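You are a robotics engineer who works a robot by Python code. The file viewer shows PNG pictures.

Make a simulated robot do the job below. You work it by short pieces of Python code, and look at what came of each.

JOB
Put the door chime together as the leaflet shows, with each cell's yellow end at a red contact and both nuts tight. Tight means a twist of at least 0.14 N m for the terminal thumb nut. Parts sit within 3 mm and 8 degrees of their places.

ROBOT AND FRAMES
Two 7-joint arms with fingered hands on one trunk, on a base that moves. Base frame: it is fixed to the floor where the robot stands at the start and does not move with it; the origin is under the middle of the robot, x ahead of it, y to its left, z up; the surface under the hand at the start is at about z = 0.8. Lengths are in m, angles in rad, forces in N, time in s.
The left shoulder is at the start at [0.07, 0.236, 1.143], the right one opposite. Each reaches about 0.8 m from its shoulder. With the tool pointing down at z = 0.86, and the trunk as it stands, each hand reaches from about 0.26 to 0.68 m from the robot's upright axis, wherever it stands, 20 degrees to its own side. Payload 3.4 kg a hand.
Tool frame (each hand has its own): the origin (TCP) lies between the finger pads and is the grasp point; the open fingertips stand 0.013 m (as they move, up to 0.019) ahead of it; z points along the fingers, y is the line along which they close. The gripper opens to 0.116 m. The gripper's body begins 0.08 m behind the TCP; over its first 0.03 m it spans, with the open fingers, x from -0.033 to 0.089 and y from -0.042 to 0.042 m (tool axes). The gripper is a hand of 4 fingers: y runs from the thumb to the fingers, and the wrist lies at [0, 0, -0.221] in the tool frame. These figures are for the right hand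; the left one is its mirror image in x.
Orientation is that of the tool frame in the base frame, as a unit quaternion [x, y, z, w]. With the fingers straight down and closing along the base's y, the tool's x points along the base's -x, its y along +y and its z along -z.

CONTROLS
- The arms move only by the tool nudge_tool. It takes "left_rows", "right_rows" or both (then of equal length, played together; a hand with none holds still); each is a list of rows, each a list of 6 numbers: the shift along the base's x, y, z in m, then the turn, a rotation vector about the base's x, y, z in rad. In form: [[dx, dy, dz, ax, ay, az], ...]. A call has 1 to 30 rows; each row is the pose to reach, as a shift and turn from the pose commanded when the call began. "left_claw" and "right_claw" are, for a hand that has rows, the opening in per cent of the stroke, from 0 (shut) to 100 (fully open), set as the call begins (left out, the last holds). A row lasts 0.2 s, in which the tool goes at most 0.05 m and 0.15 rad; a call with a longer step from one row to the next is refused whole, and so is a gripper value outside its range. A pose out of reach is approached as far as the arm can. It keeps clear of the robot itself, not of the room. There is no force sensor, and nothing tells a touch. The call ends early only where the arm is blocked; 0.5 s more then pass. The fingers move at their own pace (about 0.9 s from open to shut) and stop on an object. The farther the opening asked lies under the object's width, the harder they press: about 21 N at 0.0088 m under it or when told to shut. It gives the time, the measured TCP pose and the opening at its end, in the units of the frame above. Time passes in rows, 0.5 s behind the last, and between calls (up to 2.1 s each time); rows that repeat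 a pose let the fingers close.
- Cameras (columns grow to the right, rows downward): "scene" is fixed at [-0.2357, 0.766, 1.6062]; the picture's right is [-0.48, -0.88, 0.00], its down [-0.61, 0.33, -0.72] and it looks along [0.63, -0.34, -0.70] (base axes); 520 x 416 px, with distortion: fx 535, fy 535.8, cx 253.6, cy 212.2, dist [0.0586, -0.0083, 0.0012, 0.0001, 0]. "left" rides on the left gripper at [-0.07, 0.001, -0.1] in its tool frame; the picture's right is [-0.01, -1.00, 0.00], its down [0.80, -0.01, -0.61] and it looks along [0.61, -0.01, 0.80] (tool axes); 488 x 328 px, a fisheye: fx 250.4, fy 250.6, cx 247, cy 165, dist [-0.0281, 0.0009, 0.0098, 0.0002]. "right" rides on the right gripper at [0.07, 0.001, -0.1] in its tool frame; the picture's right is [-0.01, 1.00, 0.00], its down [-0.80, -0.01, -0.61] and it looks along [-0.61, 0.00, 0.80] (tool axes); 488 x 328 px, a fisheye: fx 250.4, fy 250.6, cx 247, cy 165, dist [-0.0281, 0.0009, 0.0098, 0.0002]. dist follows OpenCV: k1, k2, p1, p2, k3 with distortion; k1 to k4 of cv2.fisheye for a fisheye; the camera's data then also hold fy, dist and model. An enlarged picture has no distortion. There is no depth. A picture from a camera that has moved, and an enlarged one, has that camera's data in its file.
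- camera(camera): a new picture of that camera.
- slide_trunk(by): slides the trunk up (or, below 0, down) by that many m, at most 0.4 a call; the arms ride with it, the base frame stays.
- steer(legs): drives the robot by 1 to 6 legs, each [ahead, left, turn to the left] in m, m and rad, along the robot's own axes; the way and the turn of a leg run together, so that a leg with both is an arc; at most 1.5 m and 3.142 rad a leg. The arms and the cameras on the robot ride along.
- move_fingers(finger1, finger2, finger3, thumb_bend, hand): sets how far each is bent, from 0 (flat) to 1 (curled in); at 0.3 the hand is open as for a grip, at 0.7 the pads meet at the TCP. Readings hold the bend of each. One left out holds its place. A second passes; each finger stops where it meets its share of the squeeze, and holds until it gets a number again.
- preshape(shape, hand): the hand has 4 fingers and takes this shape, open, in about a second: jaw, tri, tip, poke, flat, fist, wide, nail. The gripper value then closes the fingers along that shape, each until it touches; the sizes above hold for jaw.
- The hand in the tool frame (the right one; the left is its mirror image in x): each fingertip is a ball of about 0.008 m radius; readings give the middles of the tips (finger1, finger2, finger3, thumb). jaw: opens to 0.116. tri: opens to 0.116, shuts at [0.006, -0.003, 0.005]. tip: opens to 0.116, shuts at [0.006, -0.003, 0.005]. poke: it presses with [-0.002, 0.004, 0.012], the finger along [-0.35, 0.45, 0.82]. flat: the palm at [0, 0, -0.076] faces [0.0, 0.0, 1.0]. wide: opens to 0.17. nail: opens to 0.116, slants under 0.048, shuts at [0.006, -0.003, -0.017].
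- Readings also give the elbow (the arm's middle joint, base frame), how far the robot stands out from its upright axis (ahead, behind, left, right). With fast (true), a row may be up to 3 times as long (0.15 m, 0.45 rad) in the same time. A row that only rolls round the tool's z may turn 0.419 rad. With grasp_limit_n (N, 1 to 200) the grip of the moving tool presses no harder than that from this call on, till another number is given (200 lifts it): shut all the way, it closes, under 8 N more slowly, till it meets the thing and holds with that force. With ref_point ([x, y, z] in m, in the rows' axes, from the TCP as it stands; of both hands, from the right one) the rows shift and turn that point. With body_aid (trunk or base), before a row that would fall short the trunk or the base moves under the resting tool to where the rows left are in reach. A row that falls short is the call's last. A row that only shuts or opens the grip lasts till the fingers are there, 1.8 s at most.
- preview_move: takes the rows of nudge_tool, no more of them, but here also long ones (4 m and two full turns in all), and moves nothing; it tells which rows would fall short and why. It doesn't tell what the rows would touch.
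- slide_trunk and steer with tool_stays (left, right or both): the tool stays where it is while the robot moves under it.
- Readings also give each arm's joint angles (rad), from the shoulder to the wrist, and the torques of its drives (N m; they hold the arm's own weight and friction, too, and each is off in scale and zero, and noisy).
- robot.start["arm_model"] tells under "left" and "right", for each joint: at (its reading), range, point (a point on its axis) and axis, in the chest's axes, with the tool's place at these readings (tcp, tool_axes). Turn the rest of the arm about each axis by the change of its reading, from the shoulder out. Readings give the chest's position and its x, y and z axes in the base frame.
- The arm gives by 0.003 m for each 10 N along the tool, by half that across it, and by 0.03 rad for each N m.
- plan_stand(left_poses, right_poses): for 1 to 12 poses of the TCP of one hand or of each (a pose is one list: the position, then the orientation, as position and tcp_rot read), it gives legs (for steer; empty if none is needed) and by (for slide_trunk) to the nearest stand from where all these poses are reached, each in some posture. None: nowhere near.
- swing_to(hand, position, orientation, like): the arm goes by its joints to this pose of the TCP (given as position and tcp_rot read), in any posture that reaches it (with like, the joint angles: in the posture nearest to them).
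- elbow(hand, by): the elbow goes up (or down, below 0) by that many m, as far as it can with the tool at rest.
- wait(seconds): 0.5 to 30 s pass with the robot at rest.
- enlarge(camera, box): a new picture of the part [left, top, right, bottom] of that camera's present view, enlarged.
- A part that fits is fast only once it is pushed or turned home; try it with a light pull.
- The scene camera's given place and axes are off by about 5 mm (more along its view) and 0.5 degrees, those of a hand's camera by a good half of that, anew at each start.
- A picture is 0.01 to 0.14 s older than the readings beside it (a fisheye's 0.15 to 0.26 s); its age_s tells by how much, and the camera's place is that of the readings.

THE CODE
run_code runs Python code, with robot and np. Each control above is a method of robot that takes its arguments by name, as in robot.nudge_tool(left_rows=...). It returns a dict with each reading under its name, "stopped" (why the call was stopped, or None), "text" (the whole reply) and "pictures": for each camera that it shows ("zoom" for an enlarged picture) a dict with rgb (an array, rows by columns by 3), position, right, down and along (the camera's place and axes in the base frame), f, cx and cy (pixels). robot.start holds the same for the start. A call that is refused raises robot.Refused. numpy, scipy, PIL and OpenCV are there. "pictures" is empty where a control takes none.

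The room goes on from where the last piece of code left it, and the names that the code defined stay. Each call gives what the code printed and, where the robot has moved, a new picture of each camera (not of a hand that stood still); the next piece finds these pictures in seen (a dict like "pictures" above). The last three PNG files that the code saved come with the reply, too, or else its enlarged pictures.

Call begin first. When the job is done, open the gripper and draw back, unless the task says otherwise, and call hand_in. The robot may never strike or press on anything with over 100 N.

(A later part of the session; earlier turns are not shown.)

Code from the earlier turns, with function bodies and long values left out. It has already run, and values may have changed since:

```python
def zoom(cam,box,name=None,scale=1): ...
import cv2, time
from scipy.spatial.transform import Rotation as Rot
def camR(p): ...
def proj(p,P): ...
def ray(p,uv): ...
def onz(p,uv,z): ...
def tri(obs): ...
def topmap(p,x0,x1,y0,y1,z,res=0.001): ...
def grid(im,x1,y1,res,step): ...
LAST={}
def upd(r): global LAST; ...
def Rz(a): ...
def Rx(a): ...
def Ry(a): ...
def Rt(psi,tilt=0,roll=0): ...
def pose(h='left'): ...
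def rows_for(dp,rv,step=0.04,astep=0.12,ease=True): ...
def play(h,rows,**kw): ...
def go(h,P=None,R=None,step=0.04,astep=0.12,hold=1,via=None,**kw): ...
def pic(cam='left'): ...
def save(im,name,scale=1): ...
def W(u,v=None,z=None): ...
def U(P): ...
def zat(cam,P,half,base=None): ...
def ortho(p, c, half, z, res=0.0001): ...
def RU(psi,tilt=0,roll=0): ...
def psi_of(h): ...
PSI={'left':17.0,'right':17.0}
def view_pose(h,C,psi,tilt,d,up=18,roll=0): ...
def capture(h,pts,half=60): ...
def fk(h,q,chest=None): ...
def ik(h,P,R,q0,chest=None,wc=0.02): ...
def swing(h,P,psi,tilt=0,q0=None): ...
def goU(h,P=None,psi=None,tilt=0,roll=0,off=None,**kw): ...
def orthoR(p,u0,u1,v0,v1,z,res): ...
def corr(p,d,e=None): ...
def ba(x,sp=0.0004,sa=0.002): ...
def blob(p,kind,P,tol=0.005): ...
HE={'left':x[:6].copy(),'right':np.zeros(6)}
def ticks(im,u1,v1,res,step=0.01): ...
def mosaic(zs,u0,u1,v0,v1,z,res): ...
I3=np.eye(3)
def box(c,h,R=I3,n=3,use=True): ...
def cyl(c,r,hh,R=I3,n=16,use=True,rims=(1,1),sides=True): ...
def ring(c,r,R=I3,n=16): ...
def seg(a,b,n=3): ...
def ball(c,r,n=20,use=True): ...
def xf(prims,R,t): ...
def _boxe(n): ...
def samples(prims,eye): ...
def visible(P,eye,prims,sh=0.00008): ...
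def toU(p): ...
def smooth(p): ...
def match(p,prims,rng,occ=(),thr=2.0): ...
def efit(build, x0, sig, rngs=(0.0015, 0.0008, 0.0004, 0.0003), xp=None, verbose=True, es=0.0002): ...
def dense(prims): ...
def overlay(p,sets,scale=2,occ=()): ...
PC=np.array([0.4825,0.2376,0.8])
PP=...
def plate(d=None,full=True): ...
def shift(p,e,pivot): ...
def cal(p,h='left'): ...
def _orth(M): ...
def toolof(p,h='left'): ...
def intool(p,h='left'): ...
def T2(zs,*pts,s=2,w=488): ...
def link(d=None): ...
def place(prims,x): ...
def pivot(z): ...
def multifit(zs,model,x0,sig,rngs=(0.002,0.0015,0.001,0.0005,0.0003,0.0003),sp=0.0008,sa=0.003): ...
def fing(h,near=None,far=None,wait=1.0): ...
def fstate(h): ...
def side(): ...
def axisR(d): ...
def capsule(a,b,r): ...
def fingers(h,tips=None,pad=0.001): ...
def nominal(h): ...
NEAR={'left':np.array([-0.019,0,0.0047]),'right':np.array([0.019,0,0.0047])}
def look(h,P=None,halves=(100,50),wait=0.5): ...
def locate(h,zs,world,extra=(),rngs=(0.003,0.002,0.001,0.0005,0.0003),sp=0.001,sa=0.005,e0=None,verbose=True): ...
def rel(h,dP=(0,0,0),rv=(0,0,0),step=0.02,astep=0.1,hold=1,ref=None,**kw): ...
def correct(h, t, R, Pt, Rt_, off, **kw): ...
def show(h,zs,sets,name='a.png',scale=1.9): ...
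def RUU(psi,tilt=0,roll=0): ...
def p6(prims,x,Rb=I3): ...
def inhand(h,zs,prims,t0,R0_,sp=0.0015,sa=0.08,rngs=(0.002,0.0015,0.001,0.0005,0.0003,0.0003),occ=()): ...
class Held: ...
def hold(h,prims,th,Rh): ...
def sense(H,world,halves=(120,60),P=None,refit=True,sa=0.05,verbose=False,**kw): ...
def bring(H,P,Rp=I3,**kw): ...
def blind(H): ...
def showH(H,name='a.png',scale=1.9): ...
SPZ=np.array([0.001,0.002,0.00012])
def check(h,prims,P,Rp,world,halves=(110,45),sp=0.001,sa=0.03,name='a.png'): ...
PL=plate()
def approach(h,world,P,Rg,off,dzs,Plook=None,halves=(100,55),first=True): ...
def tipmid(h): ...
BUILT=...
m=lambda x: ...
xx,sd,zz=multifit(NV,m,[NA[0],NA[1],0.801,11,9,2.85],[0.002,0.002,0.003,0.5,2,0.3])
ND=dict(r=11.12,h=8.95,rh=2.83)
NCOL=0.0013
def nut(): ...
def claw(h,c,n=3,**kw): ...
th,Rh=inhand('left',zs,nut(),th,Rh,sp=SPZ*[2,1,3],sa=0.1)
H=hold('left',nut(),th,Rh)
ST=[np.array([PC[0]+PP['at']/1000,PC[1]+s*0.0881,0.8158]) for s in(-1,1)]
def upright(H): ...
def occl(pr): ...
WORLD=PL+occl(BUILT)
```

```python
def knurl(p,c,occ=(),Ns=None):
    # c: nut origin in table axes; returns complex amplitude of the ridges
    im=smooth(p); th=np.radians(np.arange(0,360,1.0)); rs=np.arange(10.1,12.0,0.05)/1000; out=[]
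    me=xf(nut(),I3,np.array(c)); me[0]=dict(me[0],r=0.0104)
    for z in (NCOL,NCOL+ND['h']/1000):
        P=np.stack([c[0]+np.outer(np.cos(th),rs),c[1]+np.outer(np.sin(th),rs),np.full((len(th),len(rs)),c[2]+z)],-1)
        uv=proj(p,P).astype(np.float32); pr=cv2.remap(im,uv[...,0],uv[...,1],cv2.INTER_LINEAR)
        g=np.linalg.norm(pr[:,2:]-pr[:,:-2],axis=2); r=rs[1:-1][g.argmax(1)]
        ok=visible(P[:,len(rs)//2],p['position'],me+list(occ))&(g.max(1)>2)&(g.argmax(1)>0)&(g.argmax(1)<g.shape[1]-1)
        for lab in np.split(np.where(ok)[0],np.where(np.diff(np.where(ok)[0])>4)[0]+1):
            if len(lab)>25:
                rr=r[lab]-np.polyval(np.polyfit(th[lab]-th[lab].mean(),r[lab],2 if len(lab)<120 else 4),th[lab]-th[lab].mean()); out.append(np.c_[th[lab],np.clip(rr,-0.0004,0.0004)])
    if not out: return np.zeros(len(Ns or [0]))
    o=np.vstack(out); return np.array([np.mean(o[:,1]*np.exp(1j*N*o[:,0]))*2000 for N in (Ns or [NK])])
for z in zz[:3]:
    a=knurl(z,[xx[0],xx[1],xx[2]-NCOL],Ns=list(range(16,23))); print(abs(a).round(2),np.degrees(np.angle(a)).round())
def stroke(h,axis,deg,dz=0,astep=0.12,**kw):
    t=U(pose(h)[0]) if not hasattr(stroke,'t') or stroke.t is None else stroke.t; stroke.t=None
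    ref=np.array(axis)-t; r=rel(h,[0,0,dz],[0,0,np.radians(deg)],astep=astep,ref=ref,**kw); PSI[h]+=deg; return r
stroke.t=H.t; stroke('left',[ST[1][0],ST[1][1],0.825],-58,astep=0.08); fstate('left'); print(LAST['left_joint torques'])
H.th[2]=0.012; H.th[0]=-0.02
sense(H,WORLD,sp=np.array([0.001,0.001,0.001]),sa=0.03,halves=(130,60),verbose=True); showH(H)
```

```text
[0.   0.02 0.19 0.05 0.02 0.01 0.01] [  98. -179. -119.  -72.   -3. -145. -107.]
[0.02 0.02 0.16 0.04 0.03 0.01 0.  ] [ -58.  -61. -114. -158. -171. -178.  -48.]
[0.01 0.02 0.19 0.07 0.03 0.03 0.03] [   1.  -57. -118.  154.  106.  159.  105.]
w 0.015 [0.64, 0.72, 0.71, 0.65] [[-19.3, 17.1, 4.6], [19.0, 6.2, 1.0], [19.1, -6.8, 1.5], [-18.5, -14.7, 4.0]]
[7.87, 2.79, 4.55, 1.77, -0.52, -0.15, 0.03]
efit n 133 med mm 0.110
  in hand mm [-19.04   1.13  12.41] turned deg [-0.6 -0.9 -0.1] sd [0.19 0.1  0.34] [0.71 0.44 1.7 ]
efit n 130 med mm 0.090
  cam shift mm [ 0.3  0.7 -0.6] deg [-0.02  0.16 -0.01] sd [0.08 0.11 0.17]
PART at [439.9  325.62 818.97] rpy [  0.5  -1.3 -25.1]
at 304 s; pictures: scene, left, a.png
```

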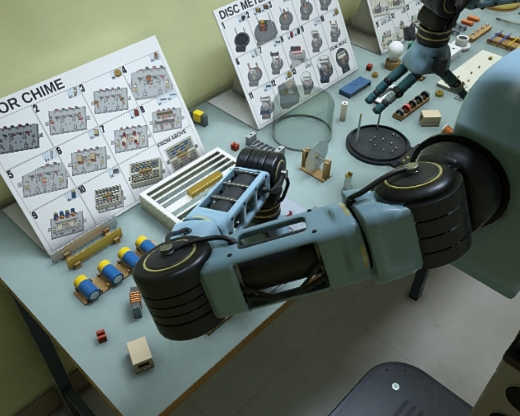

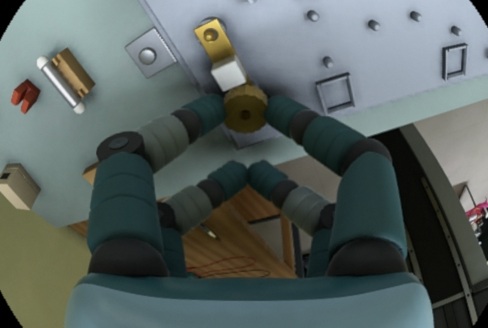

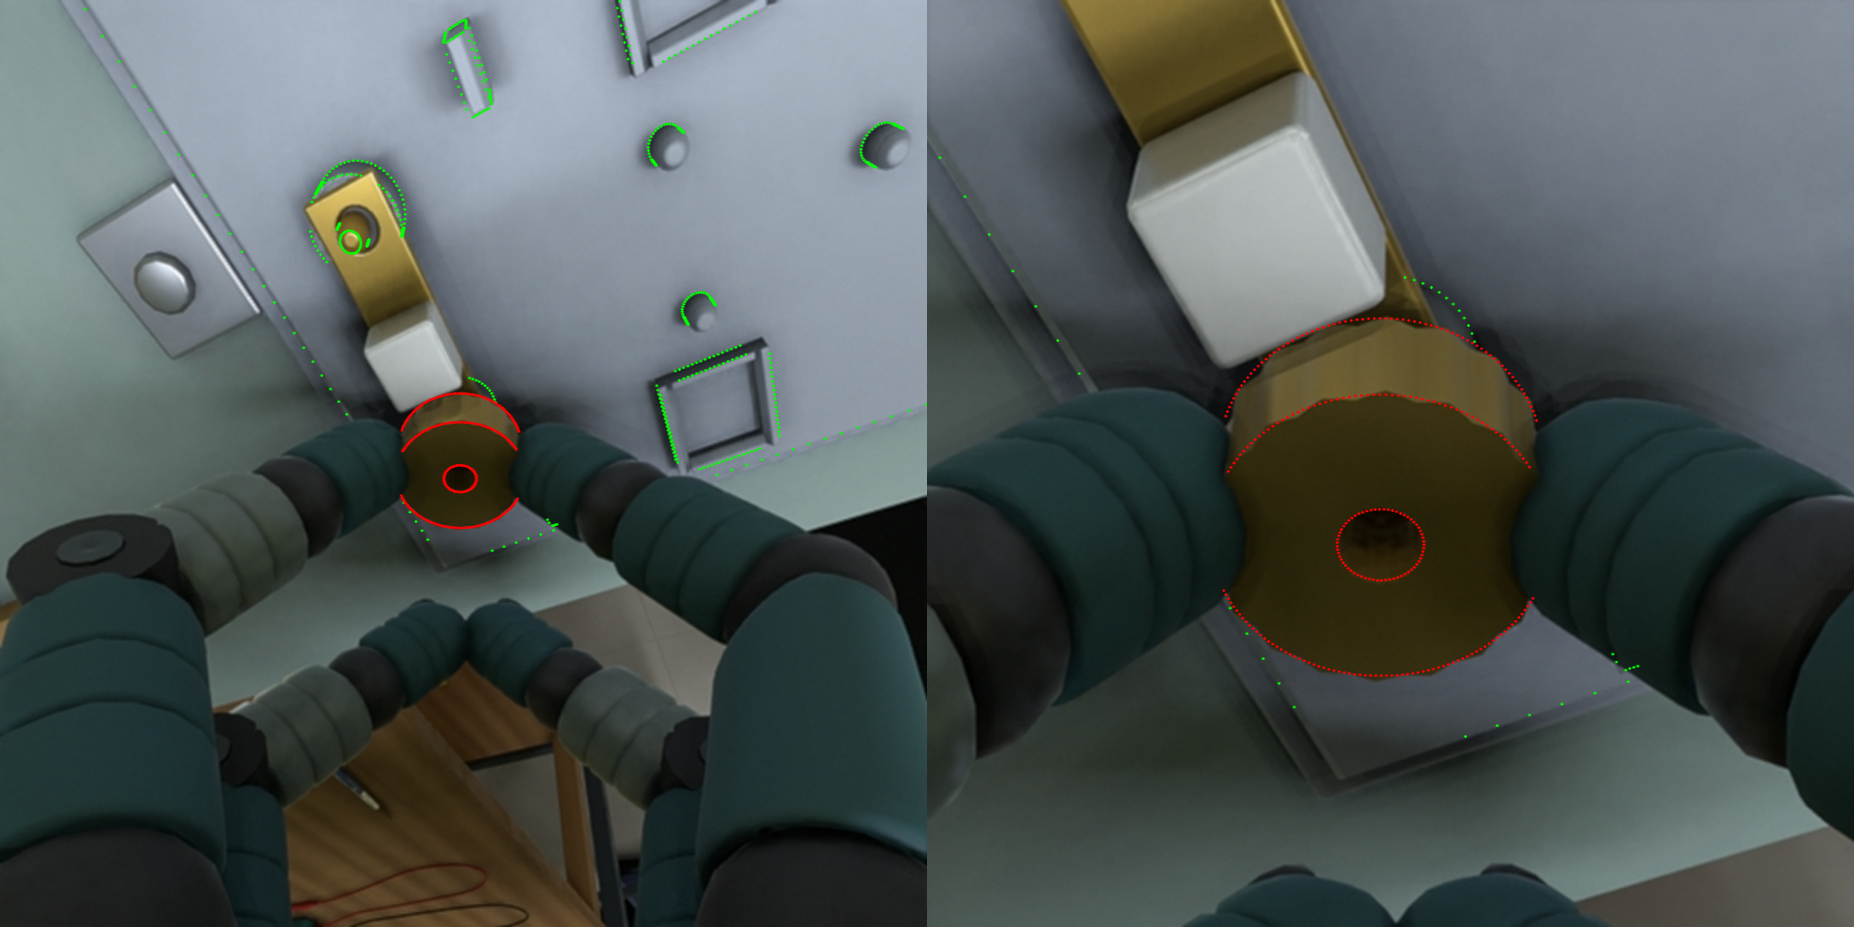

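```python
NK=18
def nutstate(h,S,z0,halves=(130,50)):
    zs=look(h,S+[0,0,0.01],halves); zs,t,R=locate(h,zs,WORLD,extra=[],verbose=False)
    oc=xf(fingers(h),R,t)+occl(BUILT)
    x,sd=efit(lambda x:[(z,xf(nut(),I3,x),oc) for z in zs],[S[0],S[1],z0],[0.0001,0.0001,0.002],rngs=(0.0015,0.001,0.0005,0.0004),verbose=False)
    x2,sd=efit(lambda x:[(z,xf(nut(),I3,x),oc) for z in zs],x,[0.001,0.001,0.0001],rngs=(0.0005,0.0004),verbose=False)
    a=knurl(zs[-1],x2,oc)[0]
    return dict(zs=zs,t=t,R=R,z=x[2],P=x2,ang=np.degrees(np.angle(a))/NK,amp=abs(a))
def turn_cycle(h,S,st,p0,p1,tilt,lim=200,depth=0.0127,opening=24,c=8,pre=True):
    off=np.array([NEAR[h][0]*1.02,0.0005 if h=='left' else -0.0005,depth])
    claw(h,opening,4)
    R=RUU(p0,tilt); correct_q(h,st['t'],st['R'],[S[0],S[1],st['z']+0.0005],R,off,ref=np.array([S[0],S[1],st['z']])-st['t'],astep=0.14); PSI[h]=p0
    s1=nutstate(h,S,st['z'])
    e=np.array([S[0],S[1],s1['z']])-(s1['t']+s1['R']@off)
    if np.linalg.norm(e)>0.0008: rel(h,e); s1['t']=s1['t']+e
    claw(h,c,5,grasp_limit_n=lim); w=LAST[h+'_width']; tq0=LAST[h+'_joint torques'][6]
    stroke.t=s1['t']; stroke(h,[S[0],S[1],s1['z']],p1-p0,dz=-0.0002,astep=0.1); tq=LAST[h+'_joint torques'][6]
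    s2=nutstate(h,S,s1['z'])
    d=(s2['ang']-s1['ang']-(p1-p0)+10)%20-10
    print('e',(e*1000).round(1),'z %.2f->%.2f'%((s1['z']-S[2])*1000,(s2['z']-S[2])*1000),'ang %.1f (prev %.1f)->%.1f amp %.2f %.2f slip mod20 %.1f'%(s1['ang'],st['ang'],s2['ang'],s1['amp'],s2['amp'],d),'w',w,'tq7',tq0,tq,LAST[h+'_joint torques'][6])
    s2['slip']=d; s2['s1']=s1; return s2
def correct_q(h,t,R,Pt,Rt_,off,ref=None,**kw):
    rv=Rot.from_matrix(Rt_@R.T).as_rotvec()
    if ref is None: return rel(h,np.array(Pt)-Rt_@off-t,rv,**kw)
    Rr=Rot.from_rotvec(rv).as_matrix(); t2=np.array(Pt)-Rt_@off
    return rel(h,t2+Rr@ref-(t+ref),rv,ref=ref,**kw)
st=nutstate('left',ST[1],0.819); print(st['z'],st['ang'],st['amp'])
for i in range(3): st=turn_cycle('left',ST[1],st,31,-24,8,lim=10)
def showN(h,st,name='a.png'):
    save(np.hstack([st['s1']['zs'][1]['rgb'],st['zs'][1]['rgb']]),name,1.8)
showN('left',st)
```

```text
0.8191025380014971 -6.21515091909011 0.16553583396381866
e [-0.   0.8  2.4] z 4.95->3.30 ang -8.3 (prev -6.2)->-7.7 amp 0.12 0.17 slip mod20 -4.4 w 0.0156 tq7 0.09 0.05 0.07
e [-0.2 -0.8 -1.2] z 3.67->3.13 ang -7.4 (prev -7.7)->-4.7 amp 0.19 0.18 slip mod20 -2.3 w 0.0149 tq7 0.05 0.03 0.06
e [0.2 0.1 0.1] z 3.66->4.85 ang -4.7 (prev -4.7)->5.4 amp 0.15 0.18 slip mod20 5.0 w 0.0152 tq7 0.05 0.08 0.08
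at 332 s; pictures: scene, a.png
```

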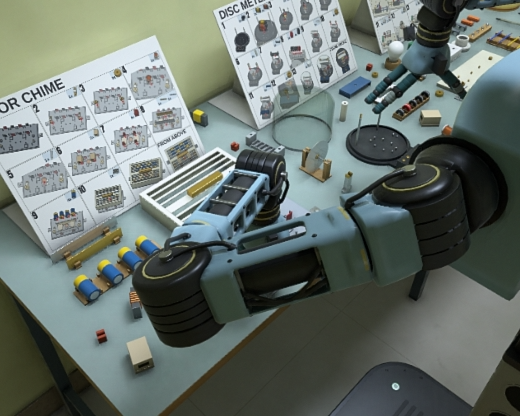

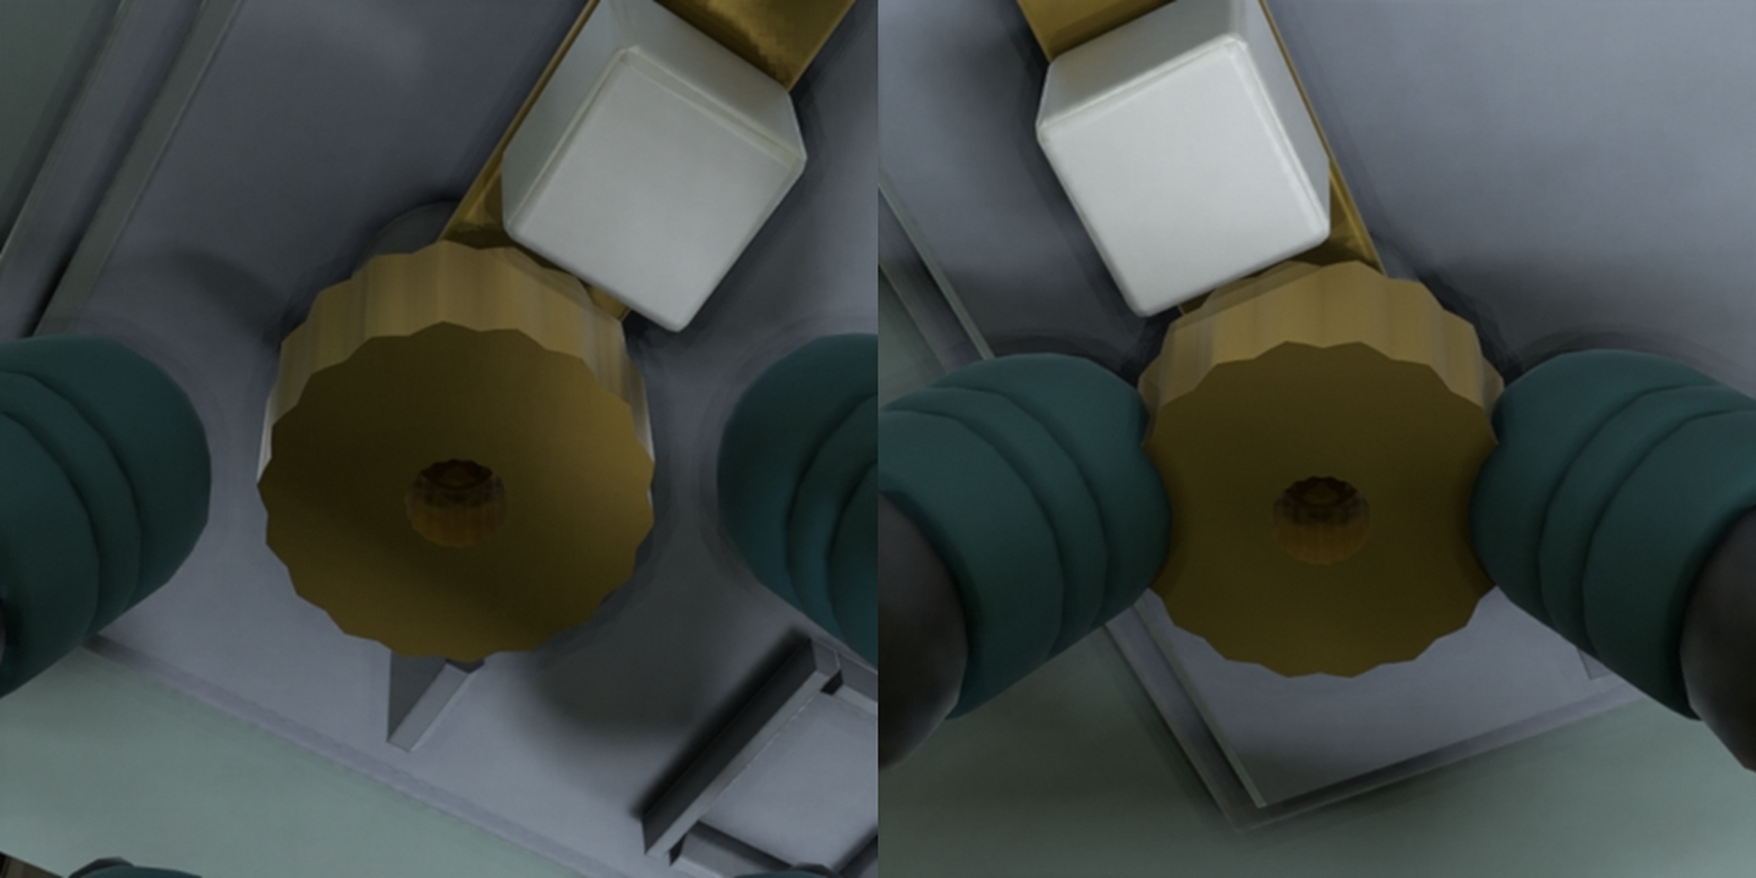

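```python
TILES=[[60,0,240,130],[250,0,430,130]]
def look(h,P=None,halves=(100,50),wait=0.5,tiles=()):
    if wait: upd(robot.wait(seconds=wait))
    t,R=pose(h); Pw=t+R@NEAR[h] if P is None else W(P); b=corr(nominal(h),HE[h])
    return [cal(zoom(h,bx),h) for bx in tiles]+[cal(zat(h,Pw,hf,b),h) for hf in halves]
def nutstate(h,S,z0,halves=(100,45)):
    zs=look(h,S+[0,0,0.01],halves,tiles=TILES); zs,t,R=locate(h,zs,WORLD,extra=[],verbose=False,sa=0.007,rngs=(0.003,0.002,0.0015,0.001,0.0005,0.0003))
    oc=xf(fingers(h),R,t)+occl(BUILT)
    x,sd=efit(lambda x:[(z,xf(nut(),I3,x),oc) for z in zs[-2:]],[S[0],S[1],z0],[0.0001,0.0001,0.002],rngs=(0.0015,0.001,0.0005,0.0004),verbose=False)
    x2,sd=efit(lambda x:[(z,xf(nut(),I3,x),oc) for z in zs[-2:]],x,[0.001,0.001,0.0001],rngs=(0.0005,0.0004),verbose=False)
    a=knurl(zs[-1],x2,oc)[0]
    return dict(zs=zs,t=t,R=R,z=x[2],P=x2,ang=np.degrees(np.angle(a))/NK,amp=abs(a))
def holecrop(s):
    z=s['zs'][-1]; u=proj(z,s['P']+[0,0,0.0102]); return cv2.getRectSubPix(z['rgb'],(100,100),(float(u[0]),float(u[1])))
st=nutstate('left',ST[1],0.819); print(st['z'],st['ang'],st['amp'])
crops=[holecrop(st)]
for i in range(6): st=turn_cycle('left',ST[1],st,31,-24,8,lim=10); crops.append(holecrop(st))
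save(np.clip(np.hstack(crops).astype(float)*2.2,0,255).astype(np.uint8),'b.png',2.7)
show('left',st['s1']['zs'][:3],[(PL,(0,255,0)),(xf(nut(),I3,st['s1']['P']),(255,0,0))],scale=1.3)
```

```text
0.8186421497673951 5.382252177368804 0.18815546680377557
e [ 0.1  0.3 -1. ] z 4.73->2.75 ang 4.9 (prev 5.4)->7.5 amp 0.15 0.17 slip mod20 -2.4 w 0.0146 tq7 0.1 0.1 0.07
e [0.2 0.3 0.6] z 3.12->2.61 ang 8.4 (prev 7.5)->-2.1 amp 0.20 0.21 slip mod20 4.5 w 0.0146 tq7 0.11 0.03 0.08
e [ 0.1  0.1 -0.7] z 3.26->2.51 ang -2.2 (prev -2.1)->-0.6 amp 0.16 0.23 slip mod20 -3.4 w 0.0159 tq7 0.06 0.05 0.08
e [ 0.4 -0.  -0.7] z 3.04->2.37 ang -0.4 (prev -0.6)->9.6 amp 0.17 0.17 slip mod20 5.0 w 0.0144 tq7 0.07 0.03 0.07
e [ 0.1 -0.2 -0.6] z 2.97->2.35 ang -10.0 (prev 9.6)->-7.7 amp 0.19 0.14 slip mod20 -2.8 w 0.0154 tq7 0.04 0.0 0.03
e [ 0.7 -0.9  1. ] z 2.82->2.17 ang -7.7 (prev -7.7)->2.3 amp 0.19 0.21 slip mod20 5.0 w 0.0158 tq7 0.11 0.03 0.08
at 387 s; pictures: scene, b.png, a.png
```

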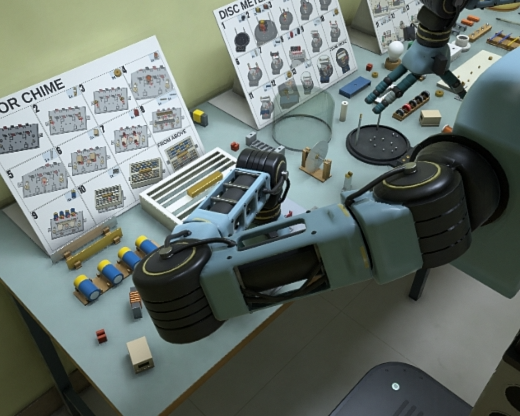

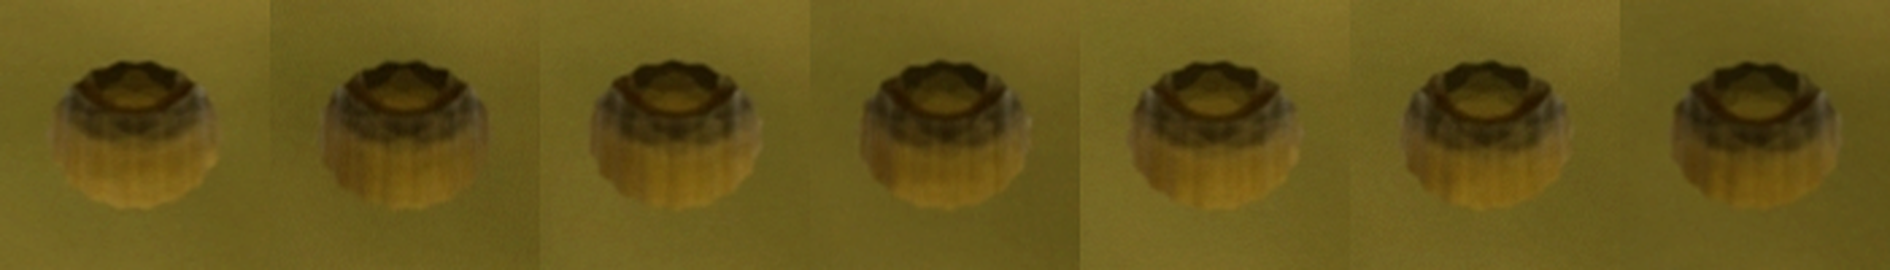

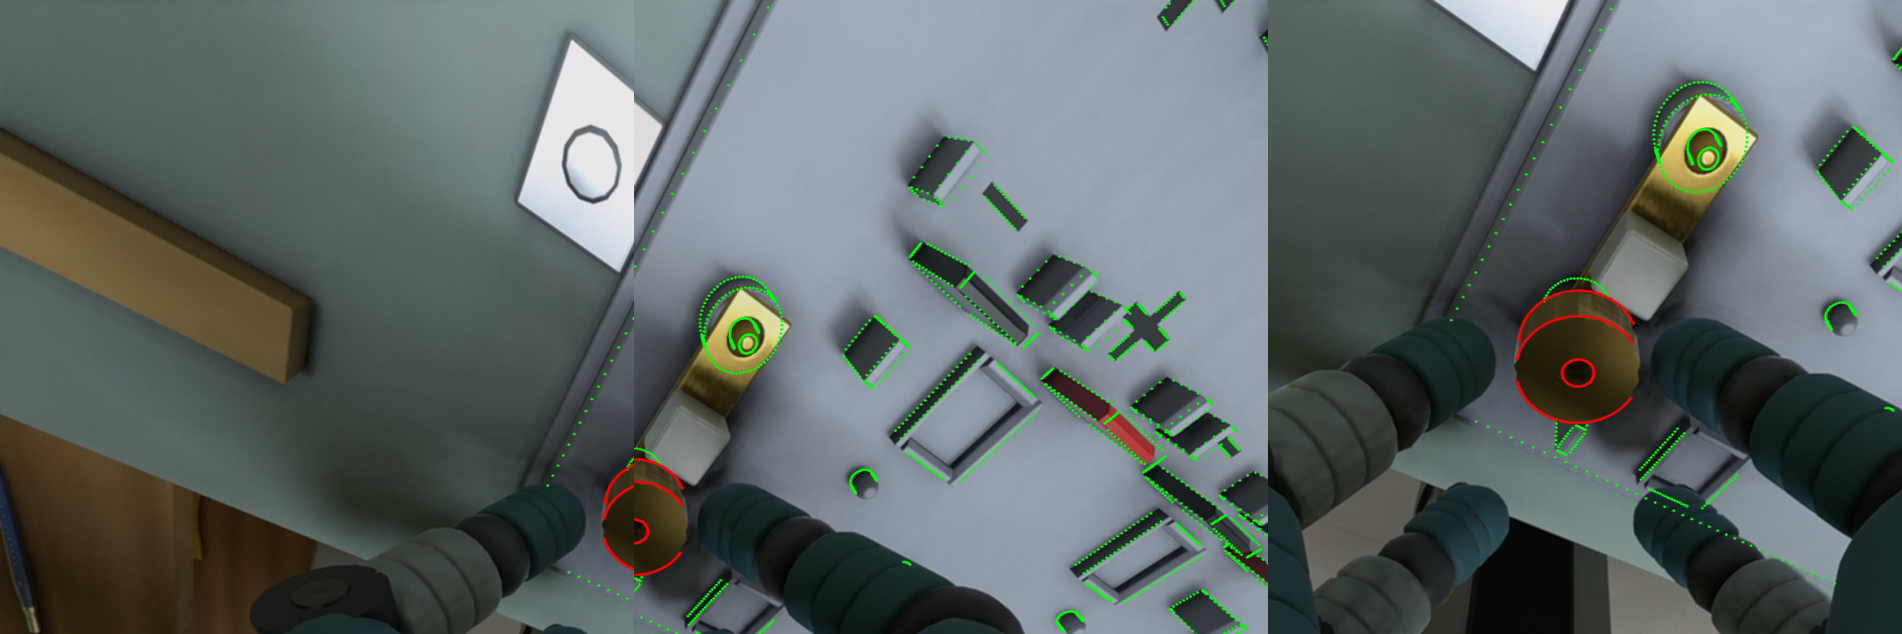

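```python
t0=time.time(); crops=[]
for i in range(12):
    st=turn_cycle('left',ST[1],st,32,-23,8,lim=200,c=0); crops.append(holecrop(st))
    if st['z']-ST[1][2]<0.0005: break
fstate('left'); print(time.time()-t0)
save(np.clip(np.hstack(crops).astype(float)*2.2,0,255).astype(np.uint8),'b.png',1.6); showN('left',st)
```

```text
e [ 0.5  0.7 -0.5] z 2.48->2.01 ang 2.6 (prev 2.3)->1.8 amp 0.19 0.19 slip mod20 -5.7 w 0.0121 tq7 0.06 0.08 0.09
e [ 0.4 -0.4 -0.1] z 2.24->1.94 ang 2.1 (prev 1.8)->-5.0 amp 0.17 0.18 slip mod20 8.0 w 0.011 tq7 0.09 0.1 0.1
e [-0.4  0.4 -0.9] z 2.26->1.79 ang -4.9 (prev -5.0)->-4.0 amp 0.18 0.18 slip mod20 -4.1 w 0.0116 tq7 0.08 0.02 0.07
e [-0.1 -0.  -1.2] z 2.17->1.65 ang -3.7 (prev -4.0)->7.1 amp 0.18 0.21 slip mod20 5.8 w 0.0114 tq7 0.06 -0.02 0.05
e [ 0.1  0.  -0.1] z 2.06->1.64 ang 7.8 (prev 7.1)->7.5 amp 0.19 0.20 slip mod20 -5.2 w 0.0122 tq7 0.05 0.06 0.07
e [ 0.5 -1.  -0.9] z 2.18->2.20 ang 8.0 (prev 7.5)->4.6 amp 0.19 0.09 slip mod20 -8.4 w 0.0102 tq7 0.1 0.02 0.02
e [-3.6 -1.8 -2.9] z 1.89->1.42 ang -2.0 (prev 4.6)->-1.3 amp 0.18 0.22 slip mod20 -4.4 w 0.011 tq7 0.06 0.03 0.08
e [ 0.6 -0.9 -1.2] z 1.86->1.24 ang -1.1 (prev -1.3)->9.9 amp 0.18 0.22 slip mod20 5.9 w 0.0109 tq7 0.05 0.04 0.05
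e [-0.1  0.1  0. ] z 1.48->1.43 ang -9.8 (prev 9.9)->10.0 amp 0.20 0.21 slip mod20 -5.2 w 0.012 tq7 0.03 0.06 0.02
e [ 0.2 -0.3 -0.6] z 1.40->0.99 ang -9.7 (prev 10.0)->1.2 amp 0.20 0.20 slip mod20 5.9 w 0.0132 tq7 0.05 0.01 0.04
e [ 0.2  0.8 -0.1] z 1.31->0.91 ang 1.7 (prev 1.2)->-7.7 amp 0.18 0.21 slip mod20 5.5 w 0.0126 tq7 0.06 0.03 0.04
e [ 1.3 -0.1  0.2] z 2.03->0.77 ang -9.2 (prev -7.7)->-0.9 amp 0.04 0.22 slip mod20 3.3 w 0.0126 tq7 0.1 0.02 0.12
w 0.0126 [0.65, 0.71, 0.72, 0.63] [[-19.3, 15.4, 4.1], [19.2, 7.1, 4.3], [18.9, -3.3, 4.4], [-18.3, -15.5, 3.0]]
243.88226437568665
at 501 s; pictures: scene, b.png, a.png
```

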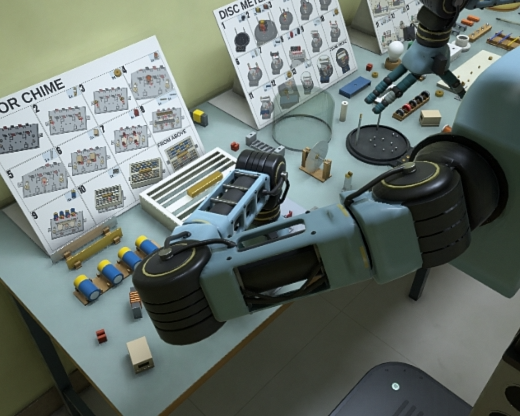

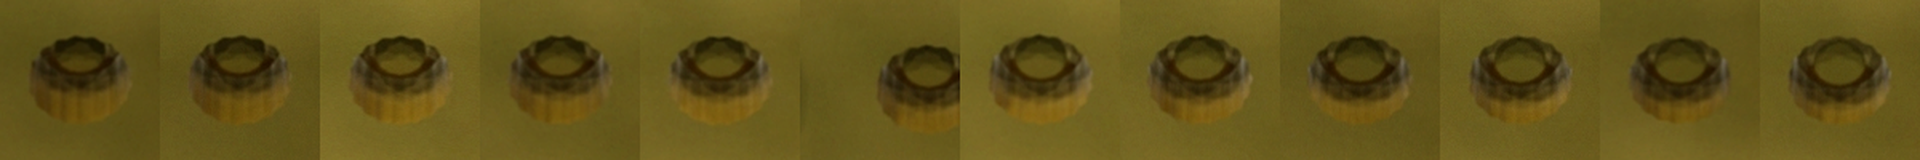

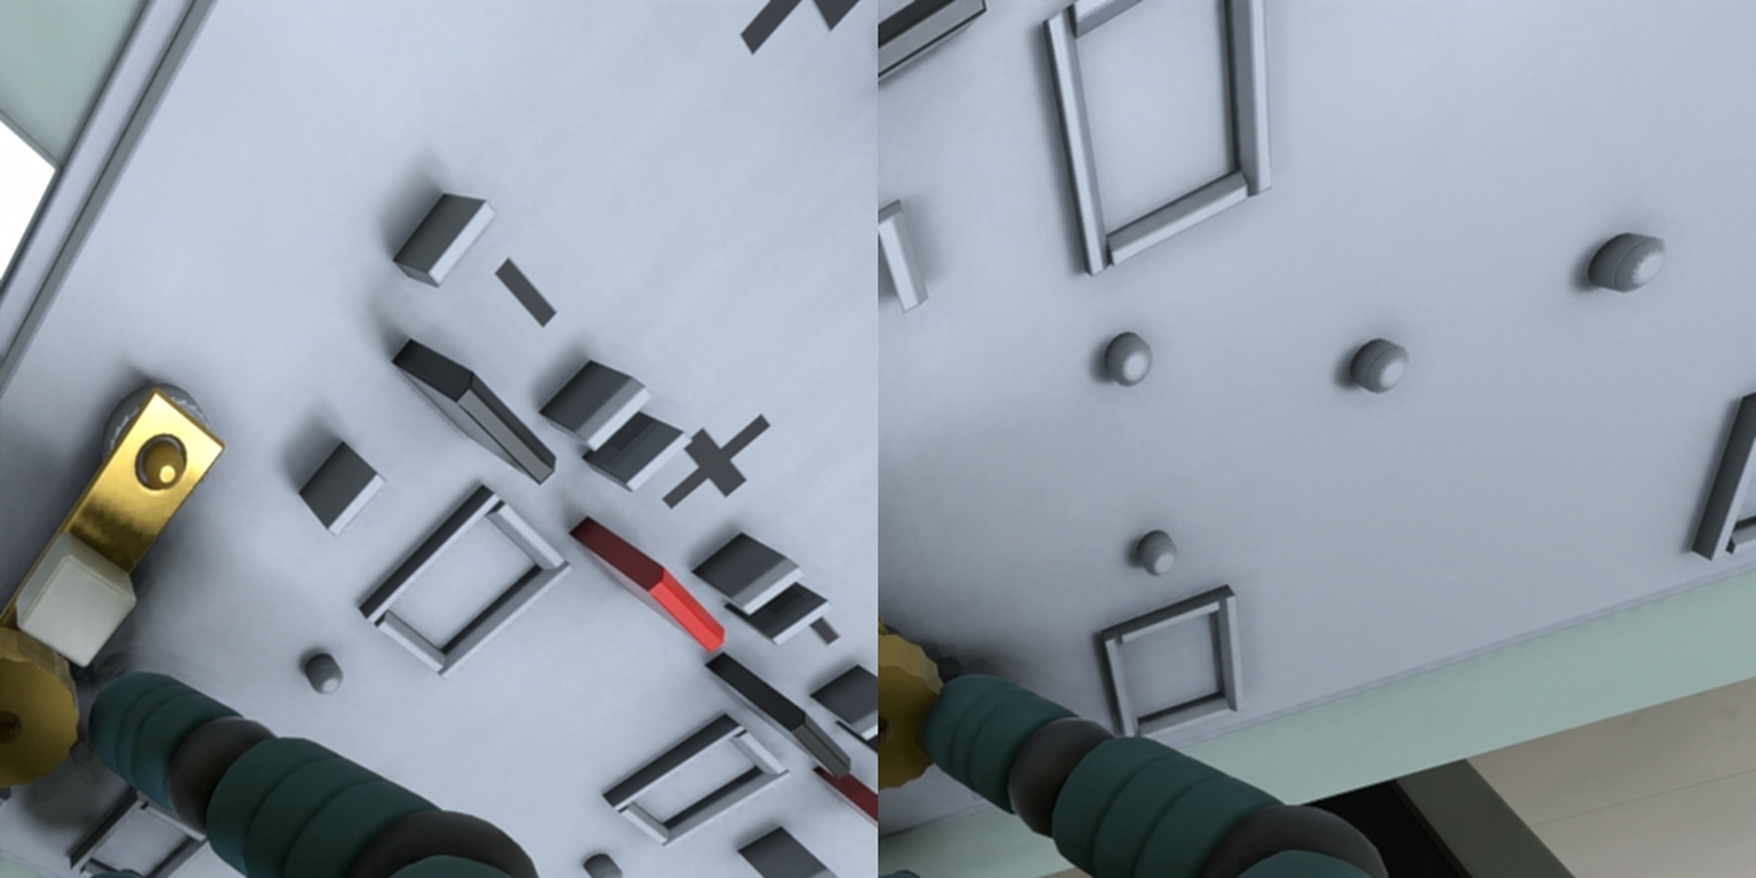

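```python
def locate(h,zs,world,extra=(),rngs=None,sp=0.001,sa=0.005,e0=None,verbose=True,span=0.0018):
    piv=pivot(zs[0]); F=fingers(h)+list(extra)
    t,R=toolof(zs[0],h); oc=xf(F,R,t)
    def b(e): return [(shift(z,e,piv),world,oc) for z in zs]
    # coarse search over sideways shifts on an edge score
    cR=camR(zs[0]); pre=[]
    for z in zs:
        P,D=samples(world,z['position']); v=visible(P,z['position'],list(world)+oc); uv=proj(z,P); Hh,Ww=z['rgb'].shape[:2]
        v&=(uv[:,0]>8)&(uv[:,0]<Ww-8)&(uv[:,1]>8)&(uv[:,1]<Hh-8)
        if v.sum()<3: continue
        P=P[v];D=D[v]; tt=proj(z,P+D*1e-4)-uv[v]; tt/=np.maximum(np.linalg.norm(tt,axis=1),1e-9)[:,None]
        if '_g' not in z:
            s=cv2.GaussianBlur(smooth(z),(0,0),1.0); z['_g']=(cv2.Sobel(s,cv2.CV_32F,1,0)/8,cv2.Sobel(s,cv2.CV_32F,0,1)/8)
        pre.append((z,P,np.c_[-tt[:,1],tt[:,0]]))
    def score(e):
        S=0
        for z,P,n in pre:
            uv=proj(shift(z,e,piv),P).astype(np.float32)[None]
            gx,gy=[cv2.remap(g,uv[...,0],uv[...,1],cv2.INTER_LINEAR)[0] for g in z['_g']]
            S+=np.minimum(np.linalg.norm(gx*n[:,:1]+gy*n[:,1:],axis=1),8).sum()
        return S
    dv=R@NEAR[h]+t-zs[0]['position']; dv/=np.linalg.norm(dv); a1=cR[0]; a2=np.cross(dv,a1)
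    g=np.arange(-span,span+1e-6,0.0003); cands=[np.r_[a1*i+a2*j+dv*k,0,0,w] for i in g for j in g for k,w in ((0,0),)]
    sc=np.array([score(e) for e in cands]); starts=[cands[int(sc.argmax())],np.zeros(6)]
    best=None
    for e0,rg in zip(starts,((0.001,0.0008,0.0005,0.0003),(0.002,0.0013,0.0008,0.0005,0.0003))):
        e,sd=efit(b,e0,[sp]*3+[sa]*3,rg,xp=np.zeros(6),verbose=False); s=score(e)
        if best is None or s>best[0]: best=(s,e,sd)
    s,e,sd=best
    if verbose or np.linalg.norm(e[:3])>0.003: print('  cam shift mm',(e[:3]*1000).round(1),'deg',np.degrees(e[3:]).round(2),'sd',(sd[:3]*1000).round(2),'score/pt %.2f n %d'%(s/sum(len(p[1]) for p in pre),sum(len(p[1]) for p in pre)))
    q=[shift(z,e,piv) for z in zs]; t,R=toolof(q[0],h); return q,t,R
def phase(h,S,z):
    zs=look(h,S+[0,0,0.01],(45,),wait=0.5); t,R=toolof(zs[0],h); oc=xf(fingers(h),R,t)+occl(BUILT)
    x,sd=efit(lambda x:[(zs[0],xf(nut(),I3,x),oc)],[S[0],S[1],z],[0.002,0.002,0.0001],rngs=(0.003,0.002,0.001,0.0005,0.0004),verbose=False)
    a=knurl(zs[0],x,oc)[0]; return np.degrees(np.angle(a))/NK,abs(a),zs[0]
def fine_cycle(h,S,st,p0,steps,tilt,depth=0.0127,opening=24,c=0,lim=200):
    off=np.array([NEAR[h][0]*1.02,0.0005 if h=='left' else -0.0005,depth])
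    claw(h,opening,4)
    correct_q(h,st['t'],st['R'],[S[0],S[1],st['z']+0.0005],RUU(p0,tilt),off,ref=np.array([S[0],S[1],st['z']])-st['t'],astep=0.14); PSI[h]=p0
    s1=nutstate(h,S,st['z']); e=np.array([S[0],S[1],st['z']])-(s1['t']+s1['R']@off)
    if 0.0008<np.linalg.norm(e)<0.004: rel(h,e); s1['t']=s1['t']+e
    claw(h,c,5,grasp_limit_n=lim); a0,am,_=phase(h,S,st['z']); out=['close %.1f'%((a0-s1['ang']+10)%20-10)]; t=s1['t']; moved=[]
    for d in steps:
        stroke.t=t; stroke(h,[S[0],S[1],st['z']],d,astep=0.08); ax=np.array([S[0],S[1],st['z']]); t=ax+Rz(d)@(t-ax); tq=LAST[h+'_joint torques'][6]
        a1,am,_=phase(h,S,st['z']); m=(a1-a0-d+10+d/2)%20-10+d-d/2 if abs(d)<15 else (a1-a0-d+10)%20-10+d; a0=a1; moved.append(m)
        out.append('%d:%.1f(tq %.2f %.2f)'%(d,m,tq,LAST[h+'_joint torques'][6]))
    s2=nutstate(h,S,st['z']); s2['s1']=s1; s2['moved']=moved
    print('e',(e*1000).round(1),'z %.2f'%((s2['z']-S[2])*1000),' '.join(out)); return s2
crops=[]
for i in range(8):
    st=fine_cycle('left',ST[1],st,32,[-39,-8,-8],8); crops.append(holecrop(st))
    if abs(st['moved'][-1])<4: break
save(np.clip(np.hstack(crops).astype(float)*2.2,0,255).astype(np.uint8),'b.png',2); save(np.hstack([st['s1']['zs'][-1]['rgb'],st['zs'][-1]['rgb']]),'a.png',1.8)
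```

```text
e [ 0.4 -1.3 -0.4] z 1.41 close -0.4 -39:-48.3(tq -0.01 0.04) -8:-7.4(tq 0.02 0.07) -8:-7.3(tq -0.01 0.04)
e [-0.4  0.6  0.1] z 0.52 close -2.7 -39:-39.7(tq 0.05 0.07) -8:-6.9(tq 0.04 0.07) -8:-8.9(tq -0.02 0.07)
e [ 0.1  0.9 -1.2] z 1.38 close 5.0 -39:-34.9(tq 0.03 0.08) -8:-8.2(tq 0.01 0.04) -8:-7.3(tq 0.01 0.02)
e [ 0.1  0.3 -0.2] z 0.29 close -3.4 -39:-38.3(tq -0.02 0.07) -8:-8.1(tq -0.01 0.05) -8:-7.8(tq -0.03 0.03)
e [-0.2  0.1 -0.6] z 0.75 close 0.9 -39:-29.6(tq -0.03 -0.02) -8:-8.0(tq -0.03 -0.01) -8:-6.0(tq -0.09 -0.05)
e [ 0.3 -0.3 -0.8] z 0.40 close -0.6 -39:-36.9(tq -0.12 -0.07) -8:-4.7(tq -0.10 -0.11) -8:-8.7(tq -0.11 -0.12)
e [-0.1 -0.3 -0.6] z 0.26 close 0.5 -39:-37.9(tq -0.12 -0.16) -8:-7.4(tq -0.21 -0.17) -8:-0.7(tq -0.06 -0.01)
at 591 s; pictures: scene, b.png, a.png
```

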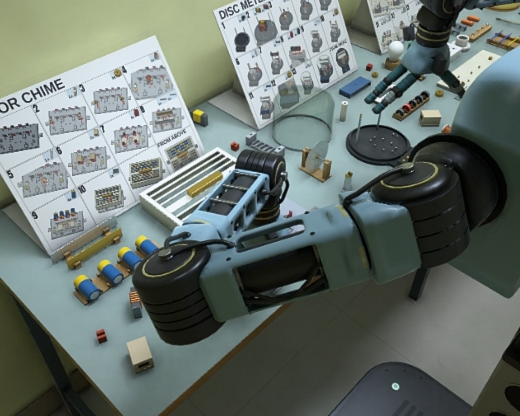

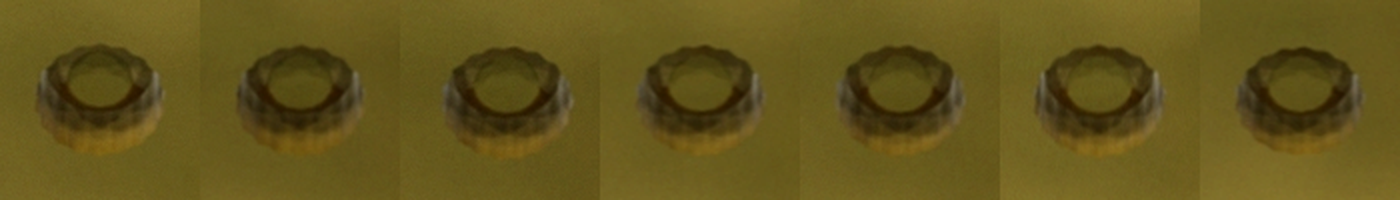

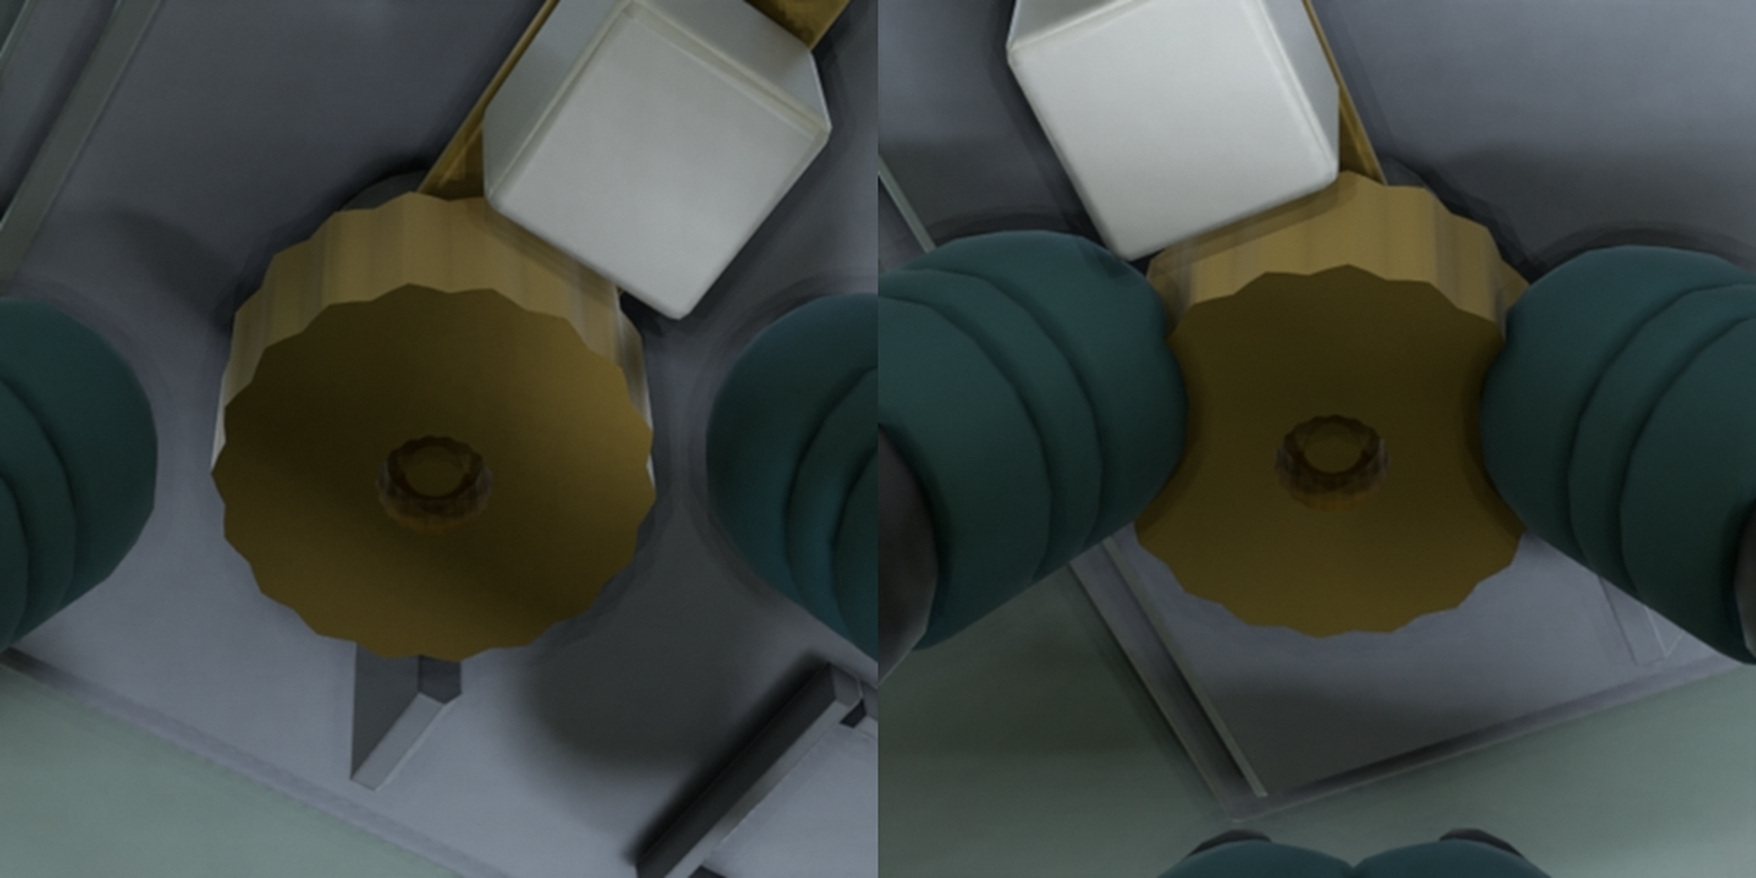

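```python
st['z']=ST[1][2]+0.0002
st=fine_cycle('left',ST[1],st,30,[-6,-6,-6,-6,-6,-6],8,depth=0.0122)
claw('left',24,4); print([upd(robot.wait(seconds=0.5))['left_joint torques'][6] for i in range(4)])
save(np.hstack([st['s1']['zs'][-1]['rgb'],st['zs'][-1]['rgb']]),'a.png',1.5)
```

```text
e [ 2.1 -0.1 -1.3] z 0.36 close 0.6 -6:-0.3(tq -0.07 -0.05) -6:-1.6(tq -0.14 -0.12) -6:-2.5(tq -0.11 -0.15) -6:-0.8(tq 0.02 0.02) -6:-0.9(tq -0.05 -0.07) -6:-1.5(tq -0.06 -0.08)
[0.09, 0.04, 0.07, 0.09]
at 612 s; pictures: scene, left, a.png
```

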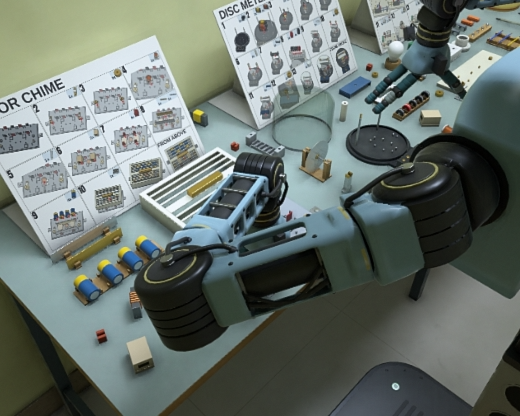

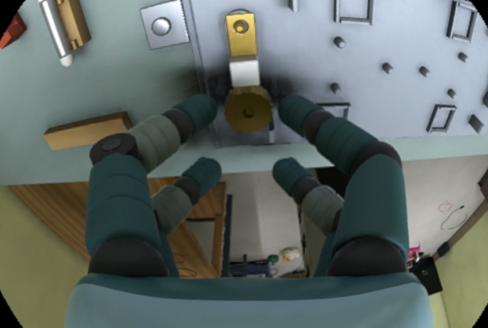

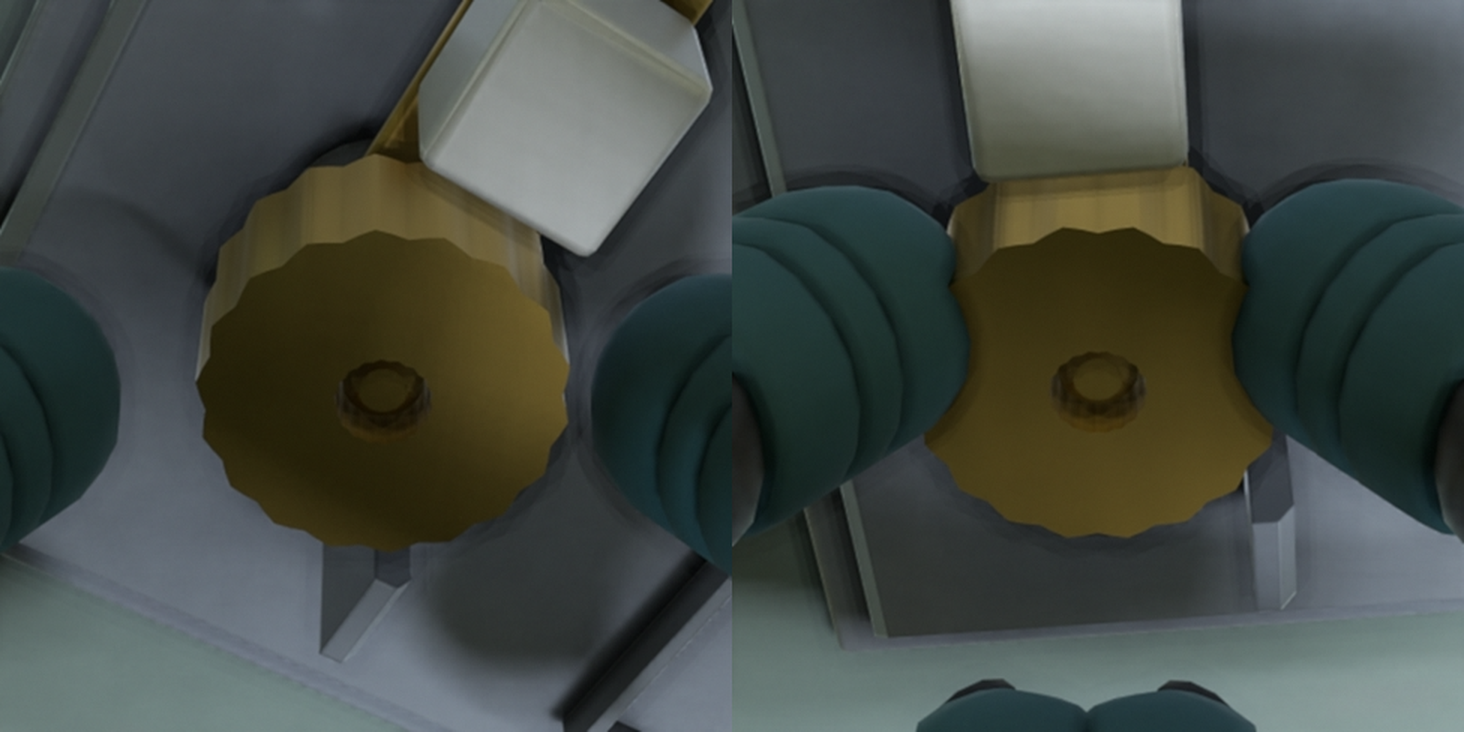

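```python
rel('left',[0,0,0.06],step=0.015)
BUILT+=xf(nut(),I3,ST[1]); WORLD=PL+occl(BUILT)
goU('left',[0.46,0.53,0.97],0,0)
upd(robot.preshape(shape='tip',hand='right')); claw('right',40,4)
print(LAST['right_joint angles'],PSI)
goU('right',[0.45,-0.33,1.0],180,0)
upd(robot.slide_trunk(by=-0.05,tool_stays='both'))
NB=np.array([0.527,-0.472,0.8001]); NV=[]
for psi,tilt in ((130,-10),(200,-10)):
    r=goU('right',[NB[0]-0.01,NB[1]+0.01,0.89],psi,tilt,off=NEAR['right'],hold=2,step=0.03); print(r['right_joint angles'])
    NV+=look('right',NB,(90,))
save(np.hstack([z['rgb'] for z in NV]),'a.png',2)
```

```text
[1.831, 1.316, -1.714, 2.424, -1.445, 1.588, 0.052] {'left': 0, 'right': 150}
[1.585, 1.361, -1.667, 1.072, -1.438, 1.639, -0.988]
[1.569, 1.358, -1.637, 1.14, -1.637, 1.655, -2.142]
at 628 s; pictures: scene, right, left, a.png
```

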